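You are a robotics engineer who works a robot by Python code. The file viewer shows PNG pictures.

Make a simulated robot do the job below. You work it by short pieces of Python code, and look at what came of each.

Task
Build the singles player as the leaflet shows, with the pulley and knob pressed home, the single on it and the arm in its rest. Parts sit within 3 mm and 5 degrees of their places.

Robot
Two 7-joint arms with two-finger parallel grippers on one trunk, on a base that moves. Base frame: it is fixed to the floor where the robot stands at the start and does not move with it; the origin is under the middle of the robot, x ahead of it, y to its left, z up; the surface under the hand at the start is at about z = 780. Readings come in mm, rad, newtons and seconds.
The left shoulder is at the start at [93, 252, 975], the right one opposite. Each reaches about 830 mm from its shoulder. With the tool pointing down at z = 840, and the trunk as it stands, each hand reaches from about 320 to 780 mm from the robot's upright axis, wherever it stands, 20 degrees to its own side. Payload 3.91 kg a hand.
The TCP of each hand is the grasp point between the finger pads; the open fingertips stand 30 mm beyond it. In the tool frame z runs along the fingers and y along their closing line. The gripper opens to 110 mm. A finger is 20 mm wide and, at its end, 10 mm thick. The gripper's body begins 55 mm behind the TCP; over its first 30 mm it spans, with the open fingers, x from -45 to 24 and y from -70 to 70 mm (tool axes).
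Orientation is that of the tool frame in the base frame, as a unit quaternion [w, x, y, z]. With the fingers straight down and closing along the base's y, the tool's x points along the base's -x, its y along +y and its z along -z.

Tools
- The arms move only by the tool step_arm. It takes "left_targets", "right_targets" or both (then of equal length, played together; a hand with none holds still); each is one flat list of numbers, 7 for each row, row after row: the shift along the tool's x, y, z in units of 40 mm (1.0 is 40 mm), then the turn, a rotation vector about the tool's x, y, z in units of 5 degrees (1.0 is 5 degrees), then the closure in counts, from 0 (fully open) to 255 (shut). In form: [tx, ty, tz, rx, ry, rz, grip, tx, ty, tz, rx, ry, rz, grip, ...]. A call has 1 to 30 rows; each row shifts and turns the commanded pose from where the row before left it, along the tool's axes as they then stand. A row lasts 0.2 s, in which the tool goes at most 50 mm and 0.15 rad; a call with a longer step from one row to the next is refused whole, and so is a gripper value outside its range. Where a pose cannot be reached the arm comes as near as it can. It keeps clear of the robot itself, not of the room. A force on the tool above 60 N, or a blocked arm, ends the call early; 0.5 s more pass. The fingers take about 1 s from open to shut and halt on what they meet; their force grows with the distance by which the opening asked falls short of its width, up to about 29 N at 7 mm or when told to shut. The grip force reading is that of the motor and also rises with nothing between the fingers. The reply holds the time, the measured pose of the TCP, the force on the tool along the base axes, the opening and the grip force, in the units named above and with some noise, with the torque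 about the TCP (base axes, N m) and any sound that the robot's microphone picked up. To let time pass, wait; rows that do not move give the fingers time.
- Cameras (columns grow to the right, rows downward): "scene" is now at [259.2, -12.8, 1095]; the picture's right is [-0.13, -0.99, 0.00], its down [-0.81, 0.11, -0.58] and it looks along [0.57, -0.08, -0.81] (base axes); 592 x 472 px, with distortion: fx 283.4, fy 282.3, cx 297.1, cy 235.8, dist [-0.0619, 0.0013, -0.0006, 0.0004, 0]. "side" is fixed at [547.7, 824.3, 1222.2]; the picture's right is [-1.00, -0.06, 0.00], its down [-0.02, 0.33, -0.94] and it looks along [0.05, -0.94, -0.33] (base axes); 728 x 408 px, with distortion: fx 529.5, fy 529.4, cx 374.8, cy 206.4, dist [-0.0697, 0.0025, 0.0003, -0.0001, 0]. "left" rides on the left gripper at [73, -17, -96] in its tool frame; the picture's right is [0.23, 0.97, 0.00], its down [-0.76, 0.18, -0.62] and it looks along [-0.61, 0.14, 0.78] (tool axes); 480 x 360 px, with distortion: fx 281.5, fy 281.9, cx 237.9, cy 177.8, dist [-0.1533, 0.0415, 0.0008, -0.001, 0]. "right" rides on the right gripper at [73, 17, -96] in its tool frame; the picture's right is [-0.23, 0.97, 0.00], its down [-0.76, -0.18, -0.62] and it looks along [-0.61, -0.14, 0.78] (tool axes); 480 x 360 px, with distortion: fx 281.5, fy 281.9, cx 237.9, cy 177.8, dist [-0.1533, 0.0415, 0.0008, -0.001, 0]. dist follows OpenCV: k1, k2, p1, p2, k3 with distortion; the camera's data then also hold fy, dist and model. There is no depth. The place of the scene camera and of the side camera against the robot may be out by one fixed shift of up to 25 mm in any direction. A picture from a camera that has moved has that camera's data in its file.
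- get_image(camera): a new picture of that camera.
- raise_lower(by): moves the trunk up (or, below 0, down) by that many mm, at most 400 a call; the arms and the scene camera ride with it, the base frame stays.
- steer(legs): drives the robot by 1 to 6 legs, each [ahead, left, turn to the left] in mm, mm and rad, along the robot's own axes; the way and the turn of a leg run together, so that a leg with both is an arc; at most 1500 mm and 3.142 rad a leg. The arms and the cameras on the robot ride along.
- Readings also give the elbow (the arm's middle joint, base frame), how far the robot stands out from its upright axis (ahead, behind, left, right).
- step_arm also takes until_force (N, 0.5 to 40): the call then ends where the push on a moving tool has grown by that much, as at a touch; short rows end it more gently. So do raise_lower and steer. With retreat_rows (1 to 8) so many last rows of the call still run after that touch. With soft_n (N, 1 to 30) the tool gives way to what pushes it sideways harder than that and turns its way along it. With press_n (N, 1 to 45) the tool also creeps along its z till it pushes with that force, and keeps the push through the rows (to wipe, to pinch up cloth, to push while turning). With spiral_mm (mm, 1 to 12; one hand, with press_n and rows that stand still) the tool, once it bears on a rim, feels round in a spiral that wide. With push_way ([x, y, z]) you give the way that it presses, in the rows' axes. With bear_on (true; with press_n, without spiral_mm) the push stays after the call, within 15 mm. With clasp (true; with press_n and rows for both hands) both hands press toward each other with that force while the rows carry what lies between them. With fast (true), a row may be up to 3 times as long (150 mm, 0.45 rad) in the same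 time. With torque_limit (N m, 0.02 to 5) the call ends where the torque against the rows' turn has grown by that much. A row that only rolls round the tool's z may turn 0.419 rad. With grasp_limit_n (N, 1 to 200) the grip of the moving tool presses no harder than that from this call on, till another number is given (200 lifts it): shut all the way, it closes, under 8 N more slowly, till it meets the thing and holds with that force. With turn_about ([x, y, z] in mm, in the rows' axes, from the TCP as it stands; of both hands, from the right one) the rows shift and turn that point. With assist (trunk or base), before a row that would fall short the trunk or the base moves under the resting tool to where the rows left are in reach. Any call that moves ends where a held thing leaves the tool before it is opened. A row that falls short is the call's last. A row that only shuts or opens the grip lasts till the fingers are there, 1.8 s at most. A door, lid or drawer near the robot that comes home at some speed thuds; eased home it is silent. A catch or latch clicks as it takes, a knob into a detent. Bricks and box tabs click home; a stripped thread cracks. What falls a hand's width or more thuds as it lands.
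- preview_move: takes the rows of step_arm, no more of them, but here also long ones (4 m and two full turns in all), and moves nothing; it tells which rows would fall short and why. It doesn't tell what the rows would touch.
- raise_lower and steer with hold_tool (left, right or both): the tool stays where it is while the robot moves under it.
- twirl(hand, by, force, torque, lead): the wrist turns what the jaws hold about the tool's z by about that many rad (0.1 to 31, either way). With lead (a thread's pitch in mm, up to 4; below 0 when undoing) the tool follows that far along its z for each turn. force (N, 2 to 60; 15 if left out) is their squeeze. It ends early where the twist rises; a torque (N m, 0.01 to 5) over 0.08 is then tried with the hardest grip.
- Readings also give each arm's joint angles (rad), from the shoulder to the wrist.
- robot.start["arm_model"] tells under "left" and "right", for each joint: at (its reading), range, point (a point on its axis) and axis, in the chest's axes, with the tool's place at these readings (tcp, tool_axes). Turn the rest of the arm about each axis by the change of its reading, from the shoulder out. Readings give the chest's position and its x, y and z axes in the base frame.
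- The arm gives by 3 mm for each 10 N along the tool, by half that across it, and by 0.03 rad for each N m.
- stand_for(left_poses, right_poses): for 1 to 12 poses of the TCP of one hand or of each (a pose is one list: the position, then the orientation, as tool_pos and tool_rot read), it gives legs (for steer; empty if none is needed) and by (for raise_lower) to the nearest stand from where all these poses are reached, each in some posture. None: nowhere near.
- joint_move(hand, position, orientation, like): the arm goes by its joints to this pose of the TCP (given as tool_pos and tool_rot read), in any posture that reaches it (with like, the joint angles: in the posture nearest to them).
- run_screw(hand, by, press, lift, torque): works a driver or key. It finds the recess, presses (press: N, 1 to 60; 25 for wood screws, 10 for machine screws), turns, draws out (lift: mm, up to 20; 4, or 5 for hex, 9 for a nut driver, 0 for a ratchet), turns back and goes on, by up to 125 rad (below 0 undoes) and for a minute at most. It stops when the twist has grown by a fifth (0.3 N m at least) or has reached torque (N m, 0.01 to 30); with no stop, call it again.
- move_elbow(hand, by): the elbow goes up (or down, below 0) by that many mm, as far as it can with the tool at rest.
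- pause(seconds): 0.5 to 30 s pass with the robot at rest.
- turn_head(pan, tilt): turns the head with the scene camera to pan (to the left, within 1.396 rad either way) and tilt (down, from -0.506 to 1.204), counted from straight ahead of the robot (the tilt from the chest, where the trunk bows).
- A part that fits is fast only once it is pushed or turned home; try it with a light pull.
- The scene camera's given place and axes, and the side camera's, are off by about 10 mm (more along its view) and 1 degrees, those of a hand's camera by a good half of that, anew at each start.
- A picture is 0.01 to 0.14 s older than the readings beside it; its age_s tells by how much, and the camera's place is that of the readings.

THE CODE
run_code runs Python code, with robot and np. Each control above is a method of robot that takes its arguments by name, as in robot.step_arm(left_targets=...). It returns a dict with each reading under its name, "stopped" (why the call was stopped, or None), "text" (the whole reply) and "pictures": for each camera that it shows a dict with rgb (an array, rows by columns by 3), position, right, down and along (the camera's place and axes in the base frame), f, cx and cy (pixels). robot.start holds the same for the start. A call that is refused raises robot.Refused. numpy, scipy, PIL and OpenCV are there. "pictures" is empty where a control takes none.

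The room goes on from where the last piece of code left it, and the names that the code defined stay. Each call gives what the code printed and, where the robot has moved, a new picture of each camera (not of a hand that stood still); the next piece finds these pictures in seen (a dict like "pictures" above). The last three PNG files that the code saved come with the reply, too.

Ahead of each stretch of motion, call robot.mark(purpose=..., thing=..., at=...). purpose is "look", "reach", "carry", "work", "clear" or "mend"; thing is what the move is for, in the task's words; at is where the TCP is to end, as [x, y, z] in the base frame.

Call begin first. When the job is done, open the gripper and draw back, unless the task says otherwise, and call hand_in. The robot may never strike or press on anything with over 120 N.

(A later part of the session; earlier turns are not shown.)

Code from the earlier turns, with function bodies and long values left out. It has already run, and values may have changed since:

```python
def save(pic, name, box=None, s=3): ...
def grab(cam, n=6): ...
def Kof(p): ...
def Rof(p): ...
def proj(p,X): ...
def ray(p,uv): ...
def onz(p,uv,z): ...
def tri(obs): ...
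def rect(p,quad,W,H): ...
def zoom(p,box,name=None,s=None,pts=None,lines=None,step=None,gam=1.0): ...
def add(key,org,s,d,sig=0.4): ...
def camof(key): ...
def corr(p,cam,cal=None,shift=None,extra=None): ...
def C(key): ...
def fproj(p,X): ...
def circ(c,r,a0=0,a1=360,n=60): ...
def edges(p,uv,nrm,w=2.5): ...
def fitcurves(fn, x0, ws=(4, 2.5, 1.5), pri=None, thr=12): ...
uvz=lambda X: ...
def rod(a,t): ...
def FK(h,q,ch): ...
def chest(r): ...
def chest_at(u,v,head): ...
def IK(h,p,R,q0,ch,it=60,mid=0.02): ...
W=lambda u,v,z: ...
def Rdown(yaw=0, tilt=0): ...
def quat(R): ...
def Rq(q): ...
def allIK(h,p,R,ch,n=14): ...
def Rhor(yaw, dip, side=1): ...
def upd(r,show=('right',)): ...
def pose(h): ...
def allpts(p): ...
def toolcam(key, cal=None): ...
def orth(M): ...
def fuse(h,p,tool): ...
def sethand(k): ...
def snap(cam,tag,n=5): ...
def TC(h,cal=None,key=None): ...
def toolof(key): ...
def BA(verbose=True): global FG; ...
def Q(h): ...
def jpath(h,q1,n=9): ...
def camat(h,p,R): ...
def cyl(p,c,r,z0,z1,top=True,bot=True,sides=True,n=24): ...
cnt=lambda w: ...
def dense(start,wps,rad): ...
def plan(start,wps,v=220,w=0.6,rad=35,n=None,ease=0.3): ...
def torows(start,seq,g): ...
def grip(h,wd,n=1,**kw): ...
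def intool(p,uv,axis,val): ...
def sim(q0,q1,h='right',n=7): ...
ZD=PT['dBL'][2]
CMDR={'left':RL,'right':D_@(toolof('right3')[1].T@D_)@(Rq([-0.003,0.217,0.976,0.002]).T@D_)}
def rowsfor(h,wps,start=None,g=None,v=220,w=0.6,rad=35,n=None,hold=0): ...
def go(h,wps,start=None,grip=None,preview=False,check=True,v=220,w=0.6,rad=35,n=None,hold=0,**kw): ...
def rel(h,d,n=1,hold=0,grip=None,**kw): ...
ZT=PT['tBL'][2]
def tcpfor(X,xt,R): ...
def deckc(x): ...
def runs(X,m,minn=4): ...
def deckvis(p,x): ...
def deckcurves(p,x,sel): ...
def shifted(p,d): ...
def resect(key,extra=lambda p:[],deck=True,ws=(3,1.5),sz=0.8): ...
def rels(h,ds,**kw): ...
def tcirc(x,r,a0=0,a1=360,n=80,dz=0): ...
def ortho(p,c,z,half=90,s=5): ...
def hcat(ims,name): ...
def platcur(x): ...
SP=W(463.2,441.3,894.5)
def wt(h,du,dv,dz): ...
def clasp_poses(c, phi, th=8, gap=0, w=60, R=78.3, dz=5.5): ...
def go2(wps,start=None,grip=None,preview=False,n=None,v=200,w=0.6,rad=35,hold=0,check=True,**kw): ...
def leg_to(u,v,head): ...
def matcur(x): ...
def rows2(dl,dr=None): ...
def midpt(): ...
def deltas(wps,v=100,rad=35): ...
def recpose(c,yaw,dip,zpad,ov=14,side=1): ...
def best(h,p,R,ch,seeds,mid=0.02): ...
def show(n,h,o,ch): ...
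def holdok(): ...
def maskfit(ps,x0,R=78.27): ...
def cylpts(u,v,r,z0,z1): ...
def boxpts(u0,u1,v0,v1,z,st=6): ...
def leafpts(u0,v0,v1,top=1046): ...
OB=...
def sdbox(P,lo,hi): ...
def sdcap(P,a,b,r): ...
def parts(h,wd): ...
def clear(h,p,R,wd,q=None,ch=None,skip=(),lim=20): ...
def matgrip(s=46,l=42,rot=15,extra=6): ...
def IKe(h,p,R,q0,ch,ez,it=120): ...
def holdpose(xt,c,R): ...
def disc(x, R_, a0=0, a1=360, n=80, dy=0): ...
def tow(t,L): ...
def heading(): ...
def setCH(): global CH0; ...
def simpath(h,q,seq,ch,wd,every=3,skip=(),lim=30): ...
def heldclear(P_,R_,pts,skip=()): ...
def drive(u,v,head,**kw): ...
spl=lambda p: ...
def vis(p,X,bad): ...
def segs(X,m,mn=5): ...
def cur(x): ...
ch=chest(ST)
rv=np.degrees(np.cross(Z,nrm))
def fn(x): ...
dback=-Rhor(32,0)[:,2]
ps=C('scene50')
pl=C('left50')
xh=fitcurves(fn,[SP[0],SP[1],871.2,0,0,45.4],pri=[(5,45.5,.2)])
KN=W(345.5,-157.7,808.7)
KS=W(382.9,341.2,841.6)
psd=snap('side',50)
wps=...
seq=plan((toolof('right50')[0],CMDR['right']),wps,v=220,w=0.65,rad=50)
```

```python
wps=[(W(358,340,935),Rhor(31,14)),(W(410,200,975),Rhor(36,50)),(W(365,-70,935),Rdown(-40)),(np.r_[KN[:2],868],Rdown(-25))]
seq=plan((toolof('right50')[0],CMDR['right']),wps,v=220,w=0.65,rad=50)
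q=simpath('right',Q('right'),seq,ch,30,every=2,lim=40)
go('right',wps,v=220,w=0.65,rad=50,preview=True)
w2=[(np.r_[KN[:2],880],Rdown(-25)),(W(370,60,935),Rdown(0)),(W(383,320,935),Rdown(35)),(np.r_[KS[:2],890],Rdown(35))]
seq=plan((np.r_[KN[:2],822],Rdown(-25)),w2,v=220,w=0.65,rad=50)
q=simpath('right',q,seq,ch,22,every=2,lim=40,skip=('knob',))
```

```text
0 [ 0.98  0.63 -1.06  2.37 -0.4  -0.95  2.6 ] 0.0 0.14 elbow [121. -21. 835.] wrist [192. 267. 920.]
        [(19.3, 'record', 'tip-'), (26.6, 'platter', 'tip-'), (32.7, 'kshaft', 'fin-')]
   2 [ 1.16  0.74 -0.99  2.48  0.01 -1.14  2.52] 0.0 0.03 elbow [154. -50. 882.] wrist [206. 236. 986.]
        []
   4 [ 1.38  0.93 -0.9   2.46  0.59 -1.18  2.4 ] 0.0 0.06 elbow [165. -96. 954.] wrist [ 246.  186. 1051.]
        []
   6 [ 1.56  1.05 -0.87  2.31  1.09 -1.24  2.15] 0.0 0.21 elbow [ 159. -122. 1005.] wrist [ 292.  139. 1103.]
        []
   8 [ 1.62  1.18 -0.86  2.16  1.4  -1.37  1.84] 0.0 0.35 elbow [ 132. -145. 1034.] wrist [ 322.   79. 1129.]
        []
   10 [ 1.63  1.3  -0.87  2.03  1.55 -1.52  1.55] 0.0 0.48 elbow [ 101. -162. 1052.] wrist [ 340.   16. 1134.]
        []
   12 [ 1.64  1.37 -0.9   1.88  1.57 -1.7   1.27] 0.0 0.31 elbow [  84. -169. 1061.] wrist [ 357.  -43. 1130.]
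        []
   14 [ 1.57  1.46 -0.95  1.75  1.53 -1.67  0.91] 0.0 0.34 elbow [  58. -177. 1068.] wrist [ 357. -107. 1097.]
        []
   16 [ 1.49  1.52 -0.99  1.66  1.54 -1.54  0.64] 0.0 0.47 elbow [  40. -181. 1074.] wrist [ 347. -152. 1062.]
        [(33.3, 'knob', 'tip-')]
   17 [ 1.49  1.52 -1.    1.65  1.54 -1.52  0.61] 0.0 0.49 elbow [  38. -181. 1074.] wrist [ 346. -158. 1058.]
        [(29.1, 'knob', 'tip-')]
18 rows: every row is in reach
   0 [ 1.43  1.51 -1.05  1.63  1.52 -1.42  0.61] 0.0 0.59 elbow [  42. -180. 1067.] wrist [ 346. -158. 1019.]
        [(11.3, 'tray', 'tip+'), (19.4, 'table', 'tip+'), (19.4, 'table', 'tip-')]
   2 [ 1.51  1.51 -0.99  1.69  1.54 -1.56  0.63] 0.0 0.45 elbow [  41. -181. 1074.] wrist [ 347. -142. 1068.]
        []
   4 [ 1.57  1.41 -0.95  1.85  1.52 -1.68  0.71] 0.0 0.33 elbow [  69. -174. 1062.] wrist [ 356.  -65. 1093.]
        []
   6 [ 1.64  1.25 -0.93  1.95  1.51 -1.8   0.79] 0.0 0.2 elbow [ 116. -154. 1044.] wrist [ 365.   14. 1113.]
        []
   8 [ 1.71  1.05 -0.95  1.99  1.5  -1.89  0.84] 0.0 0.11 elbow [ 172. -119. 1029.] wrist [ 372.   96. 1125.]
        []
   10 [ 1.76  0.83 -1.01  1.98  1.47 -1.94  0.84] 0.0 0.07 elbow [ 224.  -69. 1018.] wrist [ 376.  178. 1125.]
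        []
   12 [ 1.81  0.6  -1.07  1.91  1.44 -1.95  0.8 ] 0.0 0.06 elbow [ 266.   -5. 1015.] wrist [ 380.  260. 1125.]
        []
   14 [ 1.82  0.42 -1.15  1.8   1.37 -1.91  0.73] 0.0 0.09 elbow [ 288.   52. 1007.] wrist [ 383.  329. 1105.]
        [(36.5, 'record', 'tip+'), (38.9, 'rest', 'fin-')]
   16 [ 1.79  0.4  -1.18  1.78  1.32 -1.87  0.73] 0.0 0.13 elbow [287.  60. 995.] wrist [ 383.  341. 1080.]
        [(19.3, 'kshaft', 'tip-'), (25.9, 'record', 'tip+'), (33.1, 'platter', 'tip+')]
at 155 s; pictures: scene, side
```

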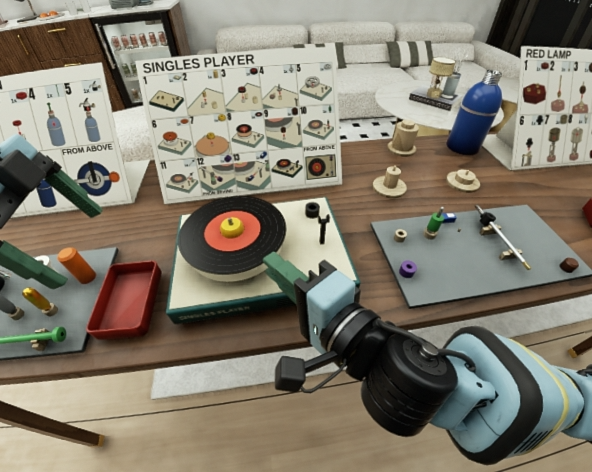

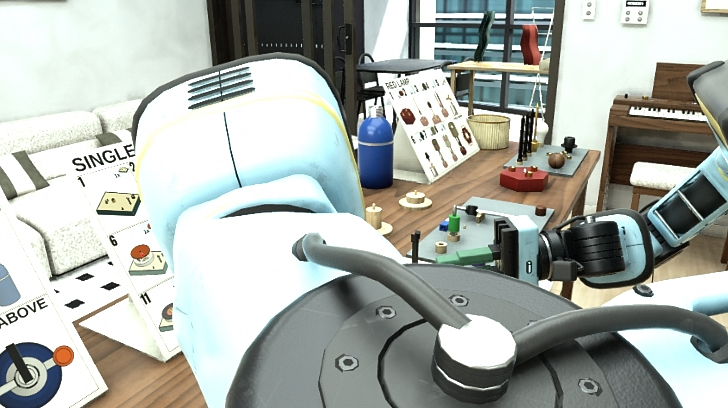

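```python
robot.mark(purpose='reach',thing='knob',at=[float(KN[0]),float(KN[1]),822.])
wps[-1]=(np.r_[KN[:2],856],Rdown(-25))
r=go('right',wps,start=toolof('right50')[0],v=220,w=0.65,rad=50,grip=38)
pr=snap('right',51); ps=snap('scene',51)
def fk(x): return cyl(pr,x[:2],x[2],ZT,x[3])
zoom(pr,(150,60,330,220),'a.png',s=5,lines=[fproj(pr,l) for _,l in fk([*KN[:2],11,806])],gam=0.6)
```

```text
t 159.3 stopped: None {"right joints allow a turn about the tool's z of": [2.269, -3.491]}
  right uvz [ 344.5 -156.7  855.9] q [0.003, 0.422, 0.906, 0.001] F [ 0.1 -0.   0.4] T [0.0, 0.01, 0.02] w 38.1 gf 0.1 j [1.415, 1.517, -0.96, 1.646, 1.531, -1.487, 0.607]
zoom a.png origin 150 60 scale 5
at 159 s; pictures: scene, right, side, a.png
```

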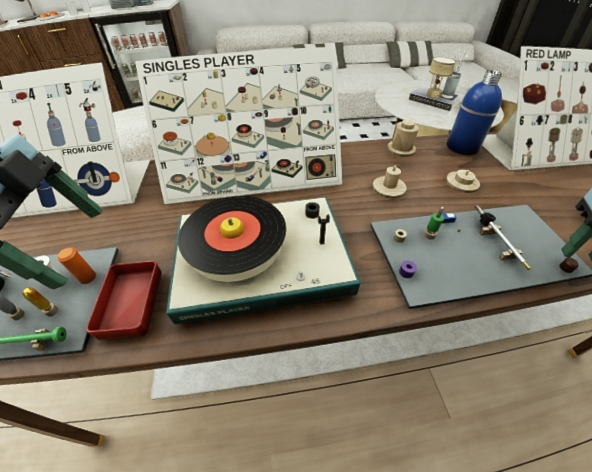

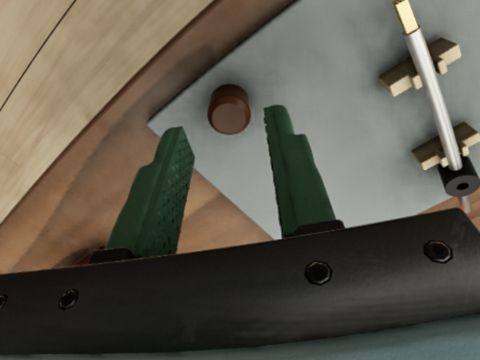

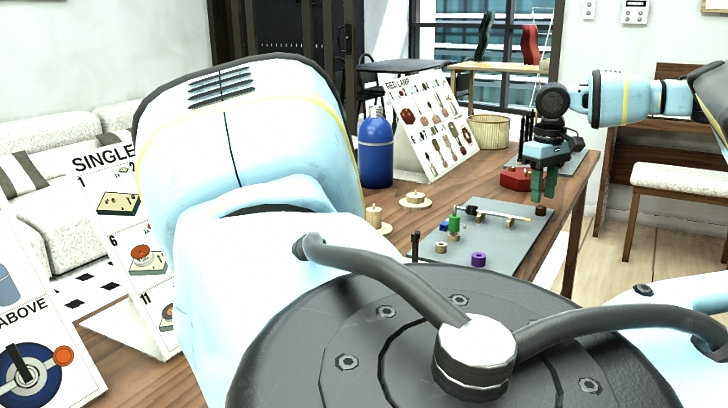

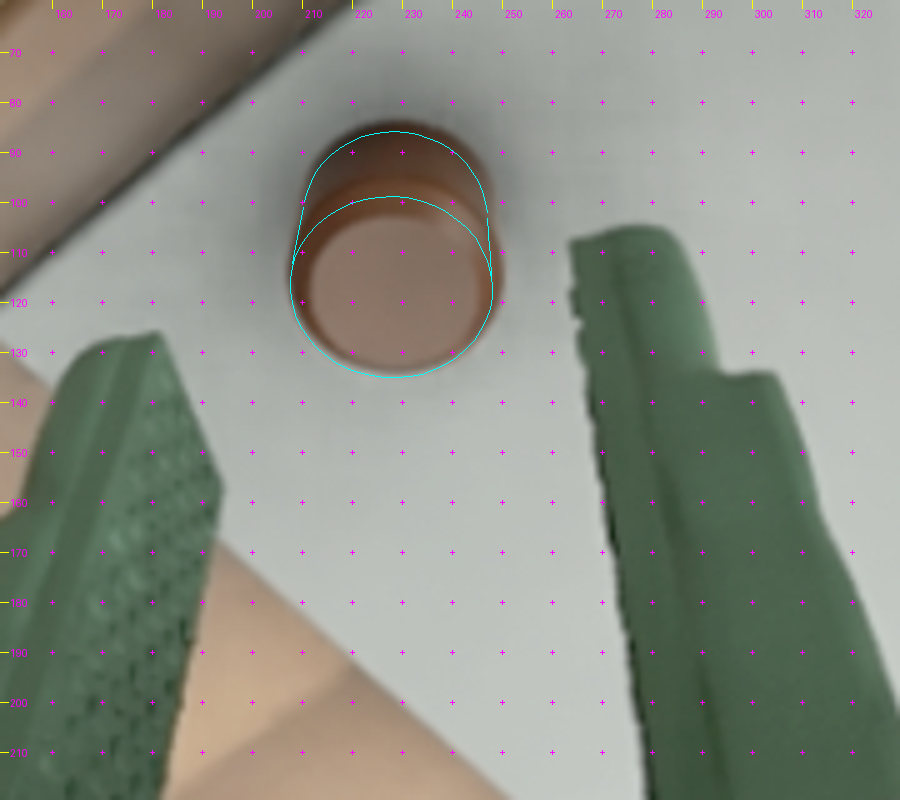

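```python
def fk(x): return cyl(pr,x[:2],x[2],ZT,x[3]-3,top=False)+[(pr,circ([x[0],x[1],x[3]],x[4]))]
xk=fitcurves(fk,[*KN[:2],11.7,807,9.4],ws=(3,2,1.5),thr=6)
T=toolof('right51'); print(uvz(np.r_[xk[:2],xk[3]]),uvz(T[0]),(np.r_[xk[:2],xk[3]]-T[0])@T[1])
zoom(pr,(190,70,270,150),'a.png',s=10,lines=[fproj(pr,l) for _,l in fk(xk)],gam=0.6)
zoom(pr,(370,0,480,220),'b.png',s=5,gam=0.7)
```

```text
fit [ 246.46 -287.96   11.64  809.65    9.35] n 98 mad 0.2
[[ 345.1 -156.8  809.7]] [[ 344.7 -157.1  855.2]] [-0.0682077   0.17886103 45.57776234]
zoom a.png origin 190 70 scale 10
zoom b.png origin 370 0 scale 5
at 159 s; pictures: a.png, b.png
```

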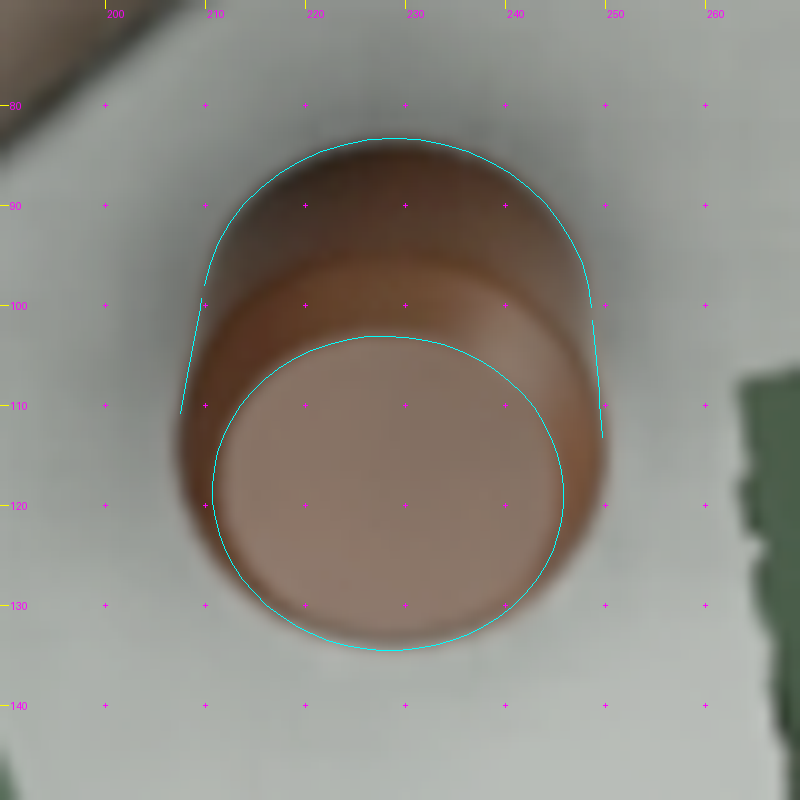

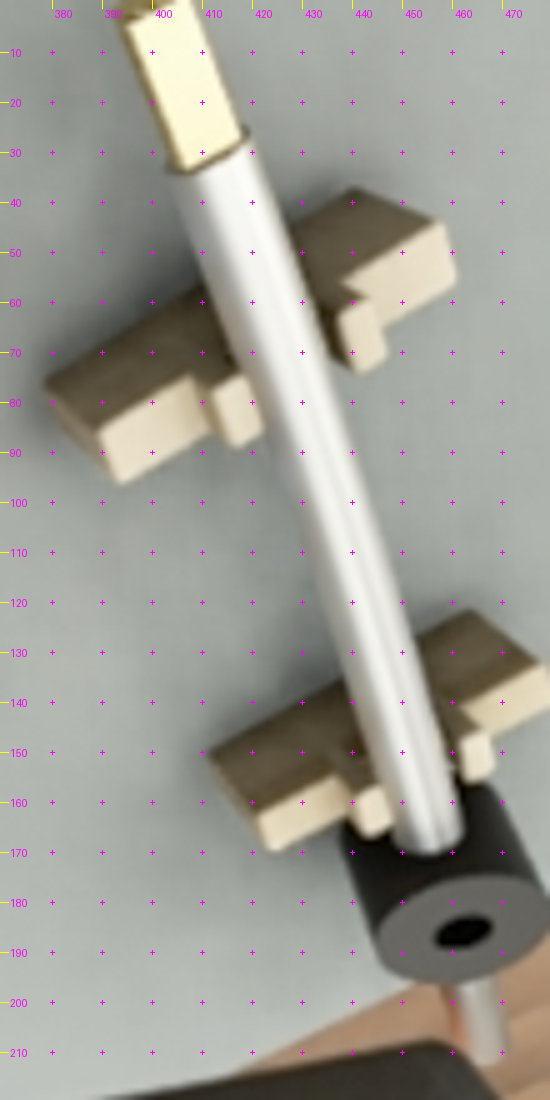

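```python
r=rels('right',[(0,0.3,6),(0,0.3,11),(0,0.1,10),(0,0,4.5)])
grip('right',0)
snap('right',52); T=toolof('right52'); print(uvz(T[0]))
t=TC('right',key='right52')
zoom(t,(170,70,290,190),'a.png',s=7,gam=0.6)
w2=[(np.r_[KN[:2],875],Rdown(-25)),(W(370,60,930),Rdown(0)),(W(381,320,925),Rdown(35)),(np.r_[KS[:2],890],Rdown(35))]
go('right',w2,start=T[0],v=220,w=0.65,rad=45,preview=True)
```

```text
t 160.4 stopped: None {"right joints allow a turn about the tool's z of": [2.269, -3.491]}
  right uvz [ 346.1 -157.   825.2] q [0.002, 0.422, 0.906, 0.0] F [-0.7  0.3  0.2] T [-0.02, -0.01, 0.0] w 38.1 gf 0.0 j [1.365, 1.499, -0.988, 1.625, 1.513, -1.408, 0.606]
t 161.0 stopped: None {'left_mean force': [0.08, 0.15, -0.02], 'right_mean force': [0.39, 0.14, 0.05], "right joints allow a turn about the tool's z of": [2.269, -3.491]}
  right uvz [ 346.1 -157.   825.1] q [0.002, 0.422, 0.906, 0.0] F [-0.2 -0.4 -0.1] T [-0.05, -0.02, -0.01] w 23.0 gf 28.9 j [1.365, 1.499, -0.988, 1.627, 1.513, -1.408, 0.606]
[[ 346.3 -157.3  823.9]]
zoom a.png origin 170 70 scale 7
16 rows: every row is in reach
at 161 s; pictures: scene, right, side, a.png
```

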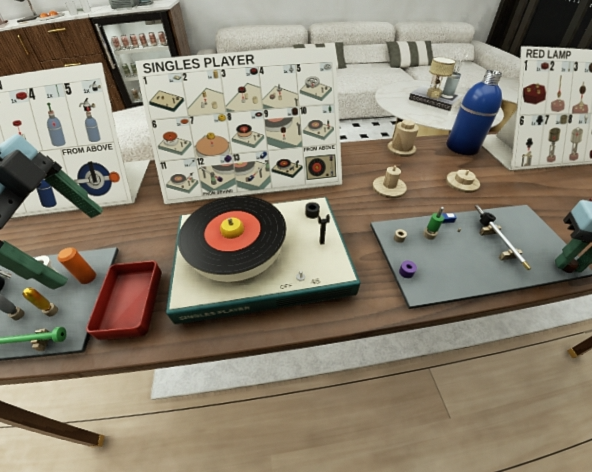

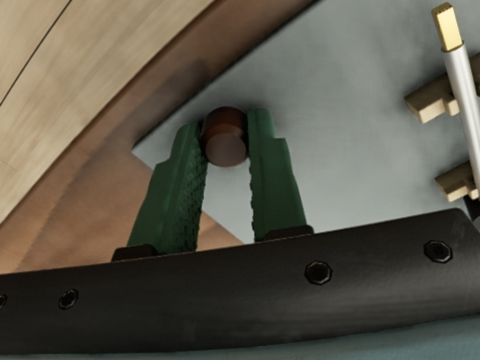

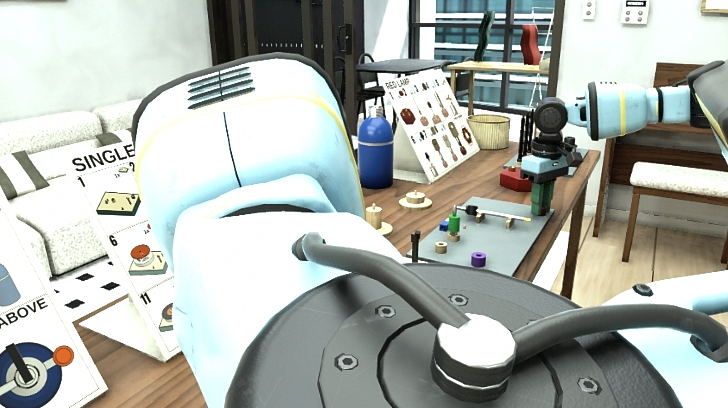

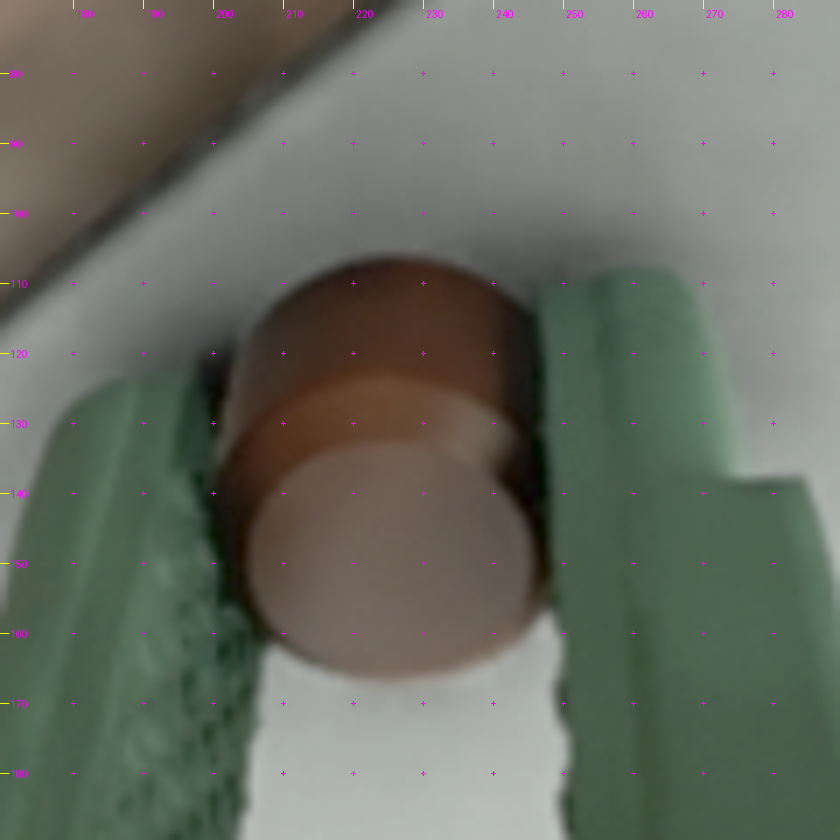

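```python
robot.mark(purpose='carry',thing='knob',at=[float(KS[0]),float(KS[1]),865.])
w2=[(np.r_[T[0][:2],875],Rdown(-25)),(W(370,60,930),Rdown(0)),(W(381,310,930),Rdown(35)),(np.r_[KS[:2],911],Rdown(35))]
r=go('right',w2,start=T[0],v=220,w=0.65,rad=45)
pr=snap('right',53); ps=snap('scene',53); pl=snap('left',53); T=toolof('right53'); print(uvz(T[0]))
zoom(pr,(170,60,290,180),'a.png',s=7,gam=0.7,lines=[fproj(pr,l) for _,l in cyl(pr,KS,3,ZD,841.6)])
q=fproj(ps,KS[None])[0]
zoom(ps,(int(q[0]-30),int(q[1]-50),int(q[0]+30),int(q[1]+20)),'b.png',s=12,lines=[fproj(ps,l) for _,l in cyl(ps,KS,3,ZD,841.6)])
```

```text
t 164.6 stopped: None {"right joints allow a turn about the tool's z of": [2.269, -3.665]}
  right uvz [381.2 342.2 911.2] q [0.001, -0.089, 0.996, 0.001] F [1.4 0.4 0.5] T [0.05, -0.02, -0.01] w 22.9 gf 28.9 j [1.965, 0.438, -1.347, 1.787, 1.477, -1.752, 0.766]
[[382.  341.9 910.5]]
zoom a.png origin 170 60 scale 7
zoom b.png origin 270 221 scale 12
at 165 s; pictures: scene, right, side, a.png, b.png
```

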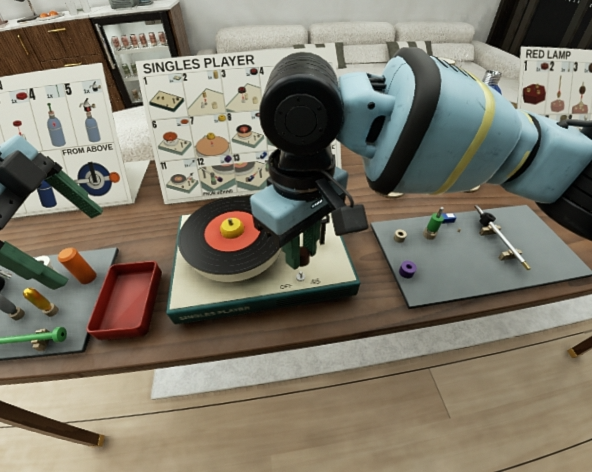

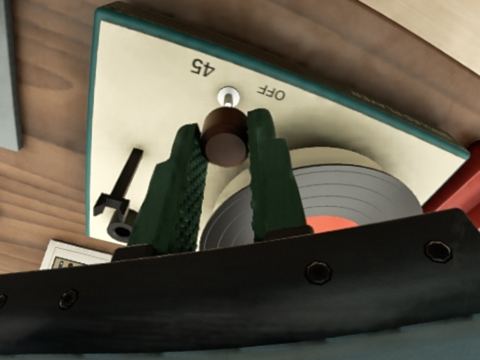

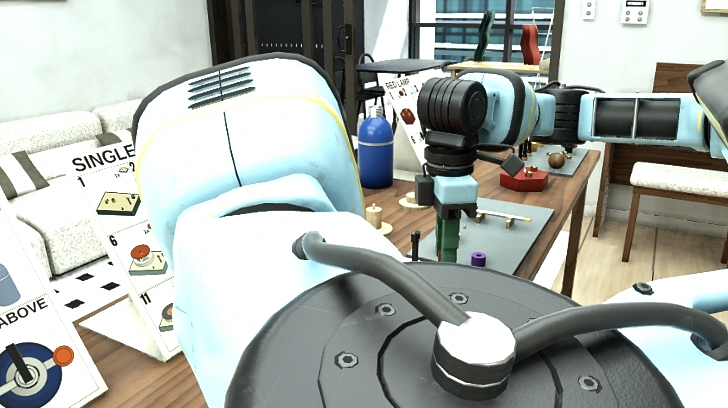

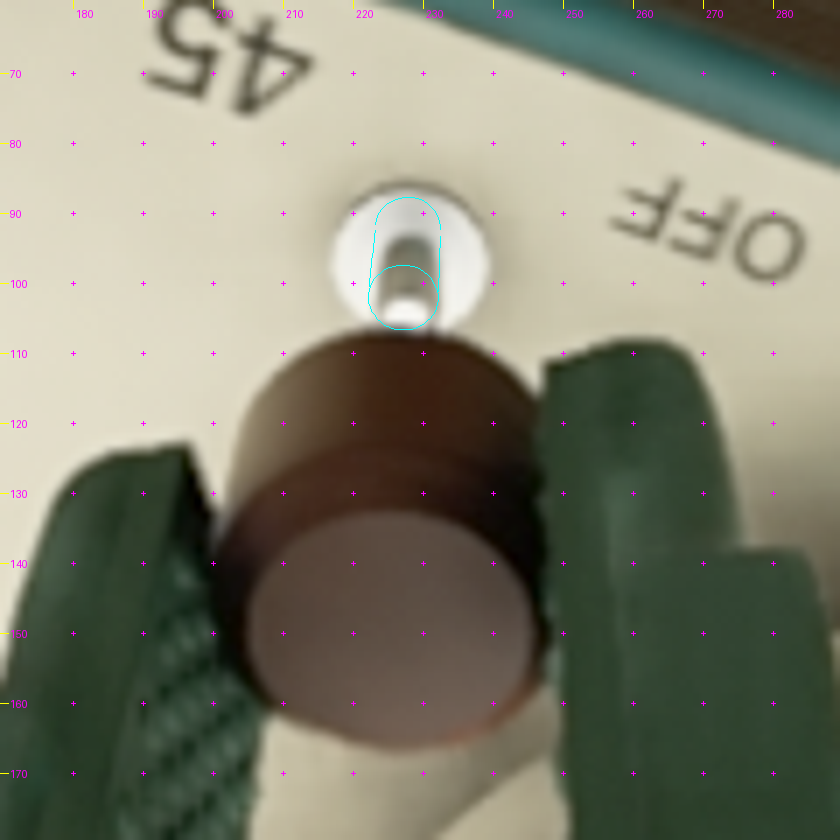

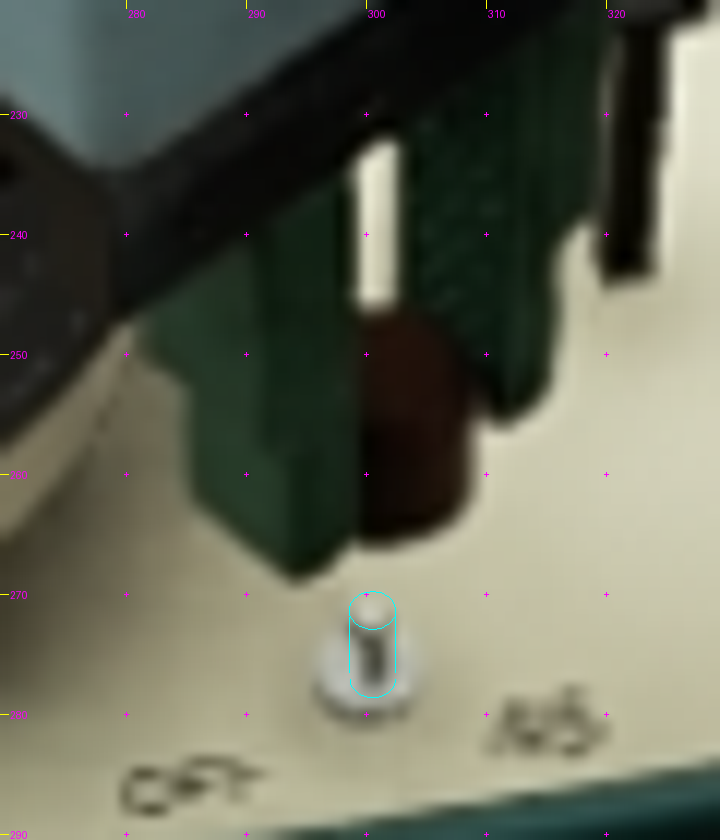

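```python
Traw=toolof('right53')
resect('right53'); resect('scene53'); pr=C('right53'); ps=C('scene53'); T=toolof('right53'); print(uvz(T[0]),uvz(Traw[0]))
t=TC('right',key='right53')
def fh(x): return [(t,circ([x[0],x[1],x[2]],12,-75,55,30)),(t,circ([x[0],x[1],x[2]-x[3]],x[4]))]
xkh=fitcurves(fh,[0,-0.5,36.3,22,9.3],ws=(3,2,1.5),pri=[(2,36.3,.5)],thr=5)
az=np.degrees(np.arctan2(*(pr['position']-KS)[[1,0]]))
def fc(x): return [(pr,circ([x[0],x[1],ZD+x[3]],x[2],az-125,az+125,50)),(ps,circ([x[0],x[1],ZD+x[3]],x[2],0,360,40))][:1]
xc=fitcurves(fc,[*(KS[:2]-2*T[1][:2,0]),7.5,2],ws=(3,2,1.5),pri=[(3,2,.01)],thr=5)
print(uvz(np.r_[xc[:2],ZD+2]),(np.r_[xc[:2],ZD+2]-T[0])@T[1])
zoom(pr,(195,75,260,175),'a.png',s=10,gam=0.9,lines=[fproj(p,l) for p,l in fh(xkh)+fc(xc)]+[fproj(pr,circ([*xc[:2],z],r_)) for z,r_ in((ZD,xc[2]),(841.6,2.4))])
zoom(pr,(210,80,245,112),'c.png',s=24,gam=1.3)
zoom(ps,(288,262,312,286),'b.png',s=30,lines=[fproj(ps,circ([*xc[:2],z],r_)) for z,r_ in((ZD,xc[2]),(ZD+2,xc[2]),(841.6,2.4))])
```

```text
[(1, 70), (2, 70)]
fit [-2.34 -0.38  0.05] n 170 mad 0.1
shift uvz [[-2.  -1.3  0.1]]
[(0, 14), (1, 33), (2, 14), (2, 22), (2, 27), (3, 39), (3, 9)]
fit [ 0.04 -0.54  0.21] n 177 mad 0.1
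shift uvz [[ 0.3 -0.5  0.2]]
[[380.  340.6 910.6]] [[382.  341.9 910.5]]
fit [ 0.03 -0.38 36.3  20.36  9.13] n 96 mad 0.1
fit [491.72 147.05   7.1    2.  ] n 60 mad 0.05
[[383.5 341.1 828.1]] [-3.01257763 -1.81922674 82.48277504]
zoom a.png origin 195 75 scale 10
zoom c.png origin 210 80 scale 24
zoom b.png origin 288 262 scale 30
at 165 s; pictures: a.png, c.png, b.png
```

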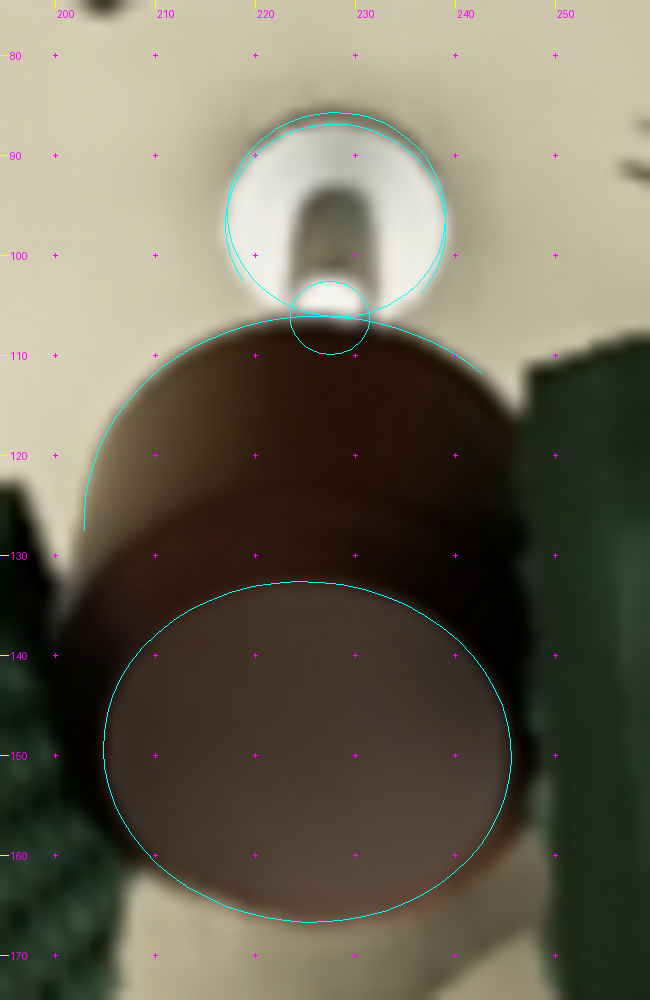

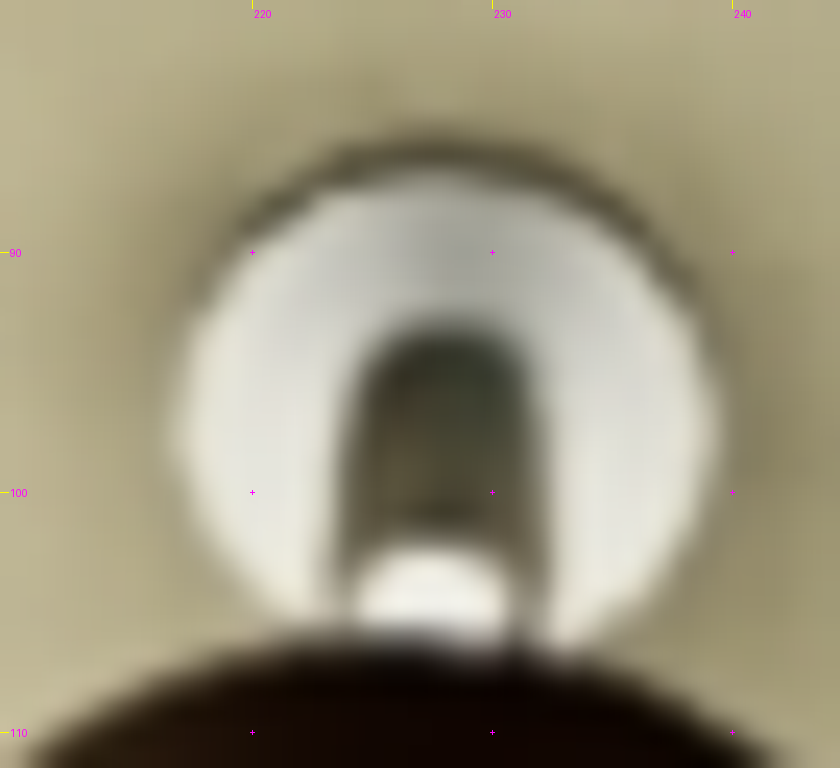

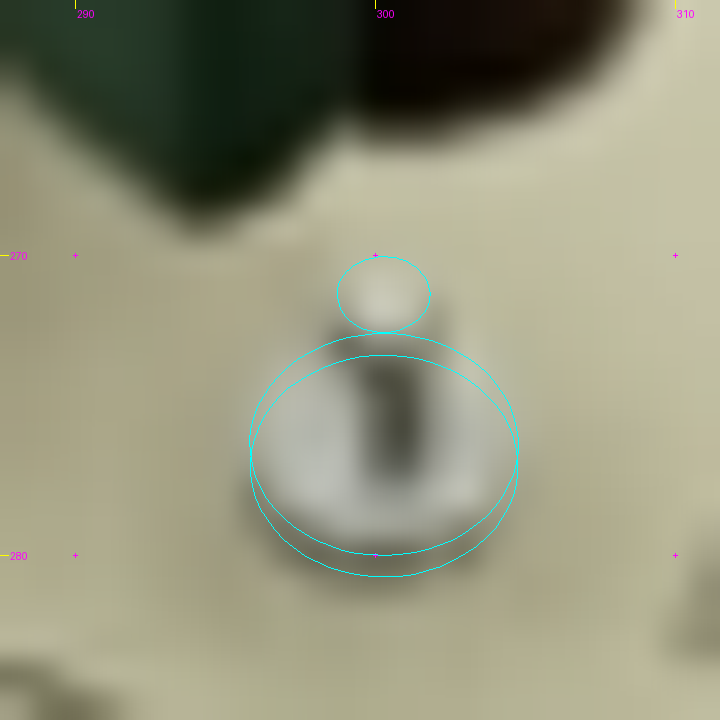

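```python
KS=np.r_[xc[:2]+0.43*T[1][:2,0]+0.1*T[1][:2,1],841.6]; print(uvz(KS))
r=rels('right',[(-0.8,-0.4,7),(-1.1,-0.6,12),(-0.7,-0.35,9)])
snap('right',54); resect('right54'); T=toolof('right54'); kb=tow(T,np.array([[0.03,-0.38,36.3]]))[0]
print(uvz(kb),uvz(KS-kb))
```

```text
[[383.1 340.9 841.6]]
t 165.5 stopped: None {"right joints allow a turn about the tool's z of": [2.269, -3.665]}
  right uvz [383.2 341.5 882.9] q [0.001, -0.089, 0.996, 0.001] F [ 1.   0.6 -0.4] T [0.01, 0.0, 0.03] w 22.9 gf 29.2 j [1.92, 0.44, -1.374, 1.775, 1.428, -1.714, 0.747]
[(1, 55), (2, 16), (2, 47)]
fit [-1.43 -0.55  0.11] n 148 mad 0.1
shift uvz [[-1.1 -1.1  0.1]]
[[383.3 340.5 846.9]] [[-0.2  0.5 -5.3]]
at 165 s; pictures: scene, right, side
```

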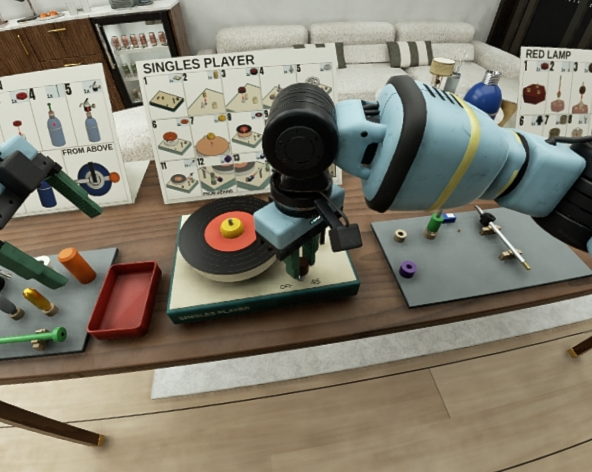

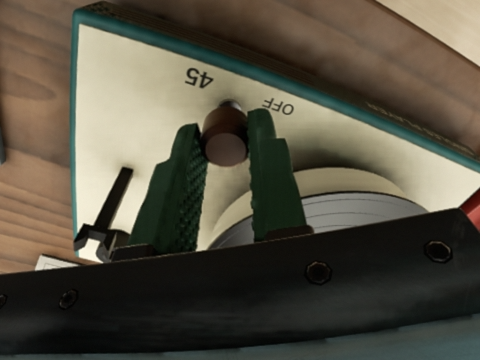

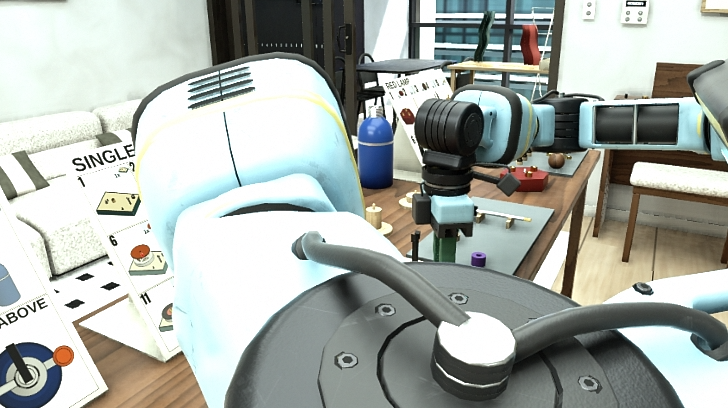

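```python
r=rels('right',[wt('right',-0.3,0.4,-3)]+[(0,0,2.5)]*6,until_force=5)
snap('right',55); resect('right55'); T=toolof('right55'); kb=tow(T,np.array([[0.03,-0.38,36.3]]))[0]
print(uvz(kb),uvz(KS-kb))
```

```text
t 167.2 stopped: None {"right joints allow a turn about the tool's z of": [2.269, -3.665]}
  right uvz [383.5 343.  866. ] q [0.002, -0.089, 0.996, 0.001] F [-0.2 -0.7  2.7] T [-0.01, -0.01, -0.02] w 22.9 gf 29.7 j [1.892, 0.44, -1.389, 1.772, 1.395, -1.691, 0.744]
[(1, 59), (2, 16), (2, 37)]
fit [-1.44 -0.13 -0.01] n 142 mad 0.1
shift uvz [[-1.2 -0.7 -0. ]]
[[383.2 341.7 829.9]] [[-0.1 -0.7 11.7]]
at 167 s; pictures: scene, right, side
```

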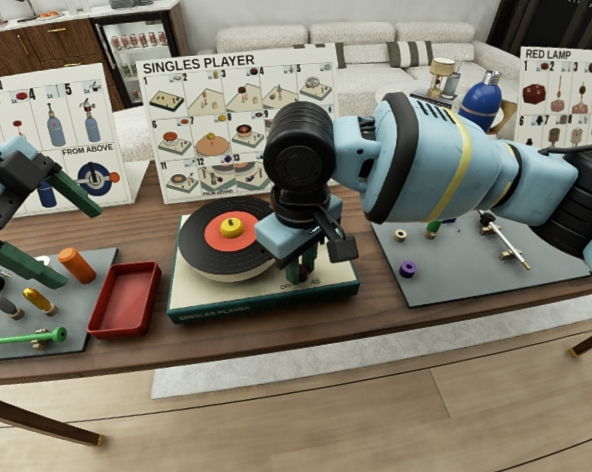

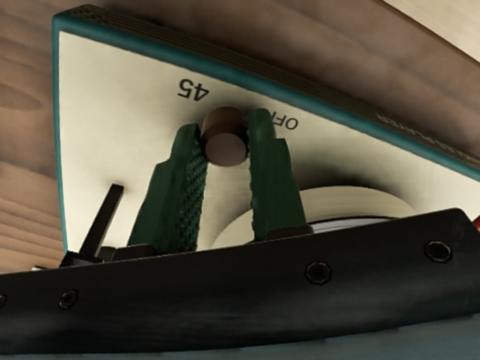

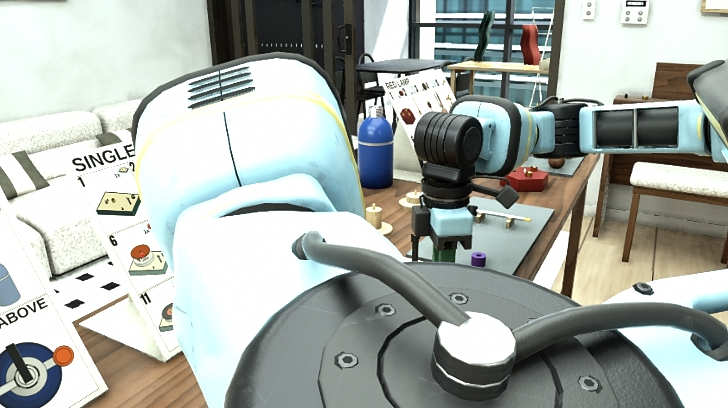

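```python
robot.mark(purpose='work',thing='knob',at=[float(KS[0]),float(KS[1]),864.])
r=rels('right',[wt('right',0,-0.4,-1.2)]+[(0,0,1.2)]*5+[(0,0,0)]*2,until_force=14)
print(r['text'][:900])
```

```text
t 168.9 stopped: None {'left_mean force': [0.14, 0.34, 0.25], 'right_mean force': [-1.81, -1.16, 14.83], "right joints allow a turn about the tool's z of": [2.269, -3.665], 'heard': 'snap'}
  right uvz [384.5 341.5 865.1] q [0.003, -0.088, 0.996, 0.0] F [-0.3 -2.8 14.5] T [-0.08, 0.1, -0.01] w 22.9 gf 27.9 j [1.888, 0.44, -1.389, 1.77, 1.389, -1.689, 0.742]
time_s: 168.9
left_tool_pos: [631.0, 408.7, 966.6]
left_tool_rot: [0.09, 0.84, 0.514, -0.147]
left_ft_force: [0.1, -0.8, 0.2]
left_mean force: [0.14, 0.34, 0.25]
left_ft_torque: [-0.03, 0.02, 0.01]
left_width: 110.1
left_grip_force: 0.1
left_joint angles: [2.15, 0.881, -1.452, 1.738, -1.271, 1.47, 2.349]
left_elbow: [537.2, 744.3, 1097.9]
right_tool_pos: [492.8, 147.0, 865.1]
right_tool_rot: [0.003, -0.088, 0.996, 0.0]
right_ft_force: [-1.5, -2.4, 14.5]
right_mean force: [-1.81, -1.16, 14.83]
right_ft_torque: [-0.08, 0.1, -0.01]
right_width: 22.9
right_grip_force: 27.9
right_joint angles: [1.888, 0.44, -1.389, 1.77, 1.389, -1.689, 0.742]
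right_elbow: [284.8, -76.6, 1021.2]
right joints allow a turn about the tool's z of: [2.269, -3.665]
trunk travel left (down, up): [-348.0, 166.0]
robot x, y, heading: [69.1, 404.0, -0.384]
stands out: [594.0, 307.0, 561.0, 432.0]
chest position: [118.4,
at 169 s; pictures: scene, side
```

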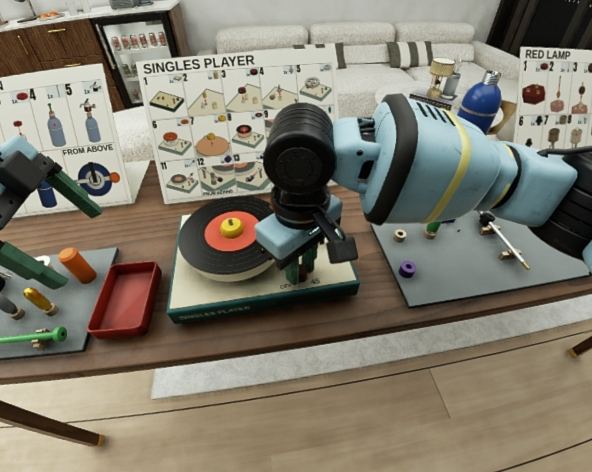

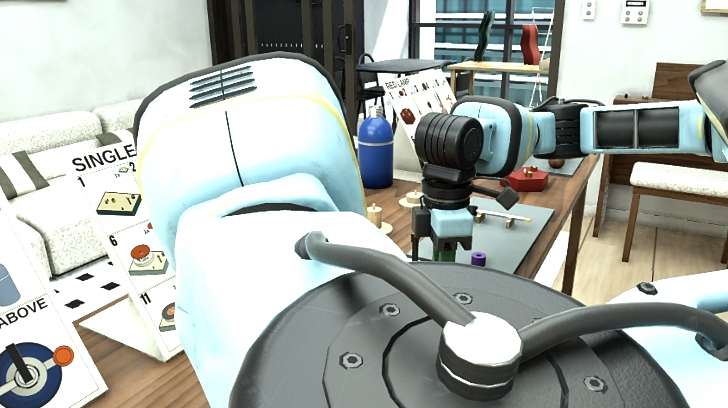

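```python
r=rel('right',(0,0,-10),4,hold=3)
```

```text
t 170.4 stopped: None {'left_mean force': [-0.36, 0.34, 0.1], 'right_mean force': [0.17, 0.92, -5.37], "right joints allow a turn about the tool's z of": [2.269, -3.665]}
  right uvz [384.5 341.5 865.1] q [0.002, -0.088, 0.996, 0.0] F [-0.1  1.8 -6.1] T [-0.06, -0.08, -0.05] w 22.9 gf 29.2 j [1.888, 0.44, -1.388, 1.773, 1.389, -1.693, 0.745]
at 170 s; pictures: scene, side
```

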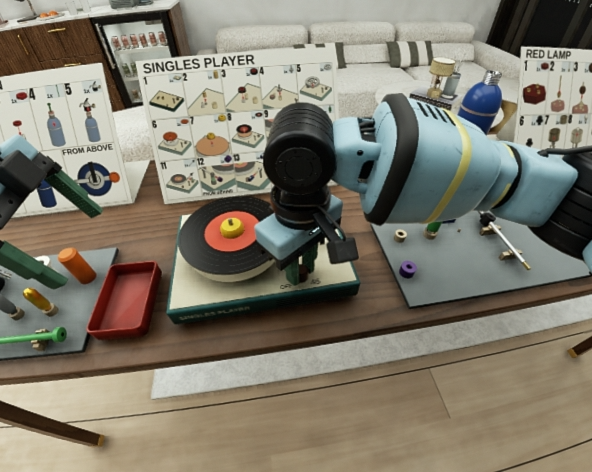

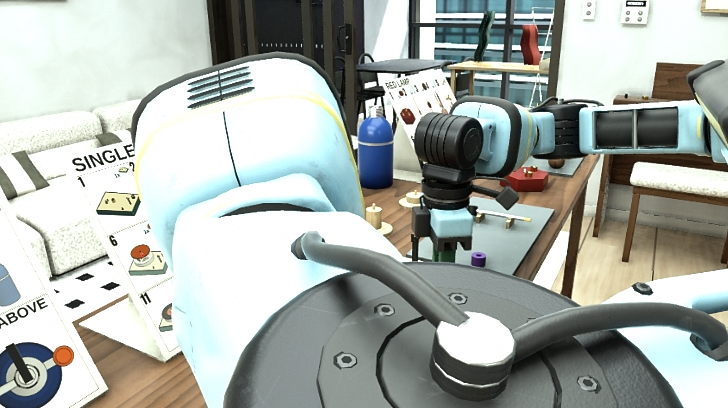

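```python
PL=W(469,66,860.9)
robot.mark(purpose='clear',thing='knob',at=[float(KS[0]),float(KS[1]),915.])
grip('right',36)
OB['knob']=np.vstack([circ([KS[0],KS[1],z],12,n=24) for z in (830,840,849.5)])
p0=pose('right')[0]
w3=[(np.r_[p0[:2],912],Rdown(35)),(W(405,230,925),Rdown(20)),(W(465,85,918),Rdown(0)),(np.r_[PL[:2],898],Rdown(0))]
seq=plan((p0,CMDR['right']),w3,v=220,w=0.65,rad=30)
print(min([c for p,R in seq[1:] for c in clear('right',p,R,36,skip=('knob','kshaft','deck'),lim=40)]))
robot.mark(purpose='reach',thing='pillar',at=[float(PL[0]),float(PL[1]),846.])
r=go('right',w3,start=p0,v=220,w=0.65,rad=30)
pr=snap('right',56); ps=snap('scene',56); psd=snap('side',56); T=toolof('right56'); print(uvz(T[0]))
zoom(pr,(170,40,290,180),'a.png',s=7,gam=0.7,lines=[fproj(pr,l) for _,l in cyl(pr,PL,10,807,839)+cyl(pr,PL,3,839,860.9)])
```

```text
t 171.4 stopped: None {'left_mean force': [-0.27, -0.04, 0.36], 'right_mean force': [-0.68, 0.37, -0.44], "right joints allow a turn about the tool's z of": [2.269, -3.665]}
  right uvz [384.7 341.6 865.4] q [0.002, -0.088, 0.996, 0.0] F [ 0.6 -1.  -0.7] T [0.0, 0.0, -0.01] w 36.0 gf 0.1 j [1.888, 0.438, -1.388, 1.773, 1.389, -1.695, 0.745]
(9.9, 'pillar', 'tip-')
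t 174.1 stopped: None {"right joints allow a turn about the tool's z of": [2.269, -3.665]}
  right uvz [468.6  67.2 901.5] q [0.0, 0.215, 0.977, 0.0] F [ 0.   0.  -0.1] T [0.02, 0.0, -0.01] w 36.0 gf 0.1 j [1.897, 0.934, -1.244, 1.552, 1.443, -1.726, 0.639]
[[469.1  67.3 901.3]]
zoom a.png origin 170 40 scale 7
at 174 s; pictures: scene, right, side, a.png
```

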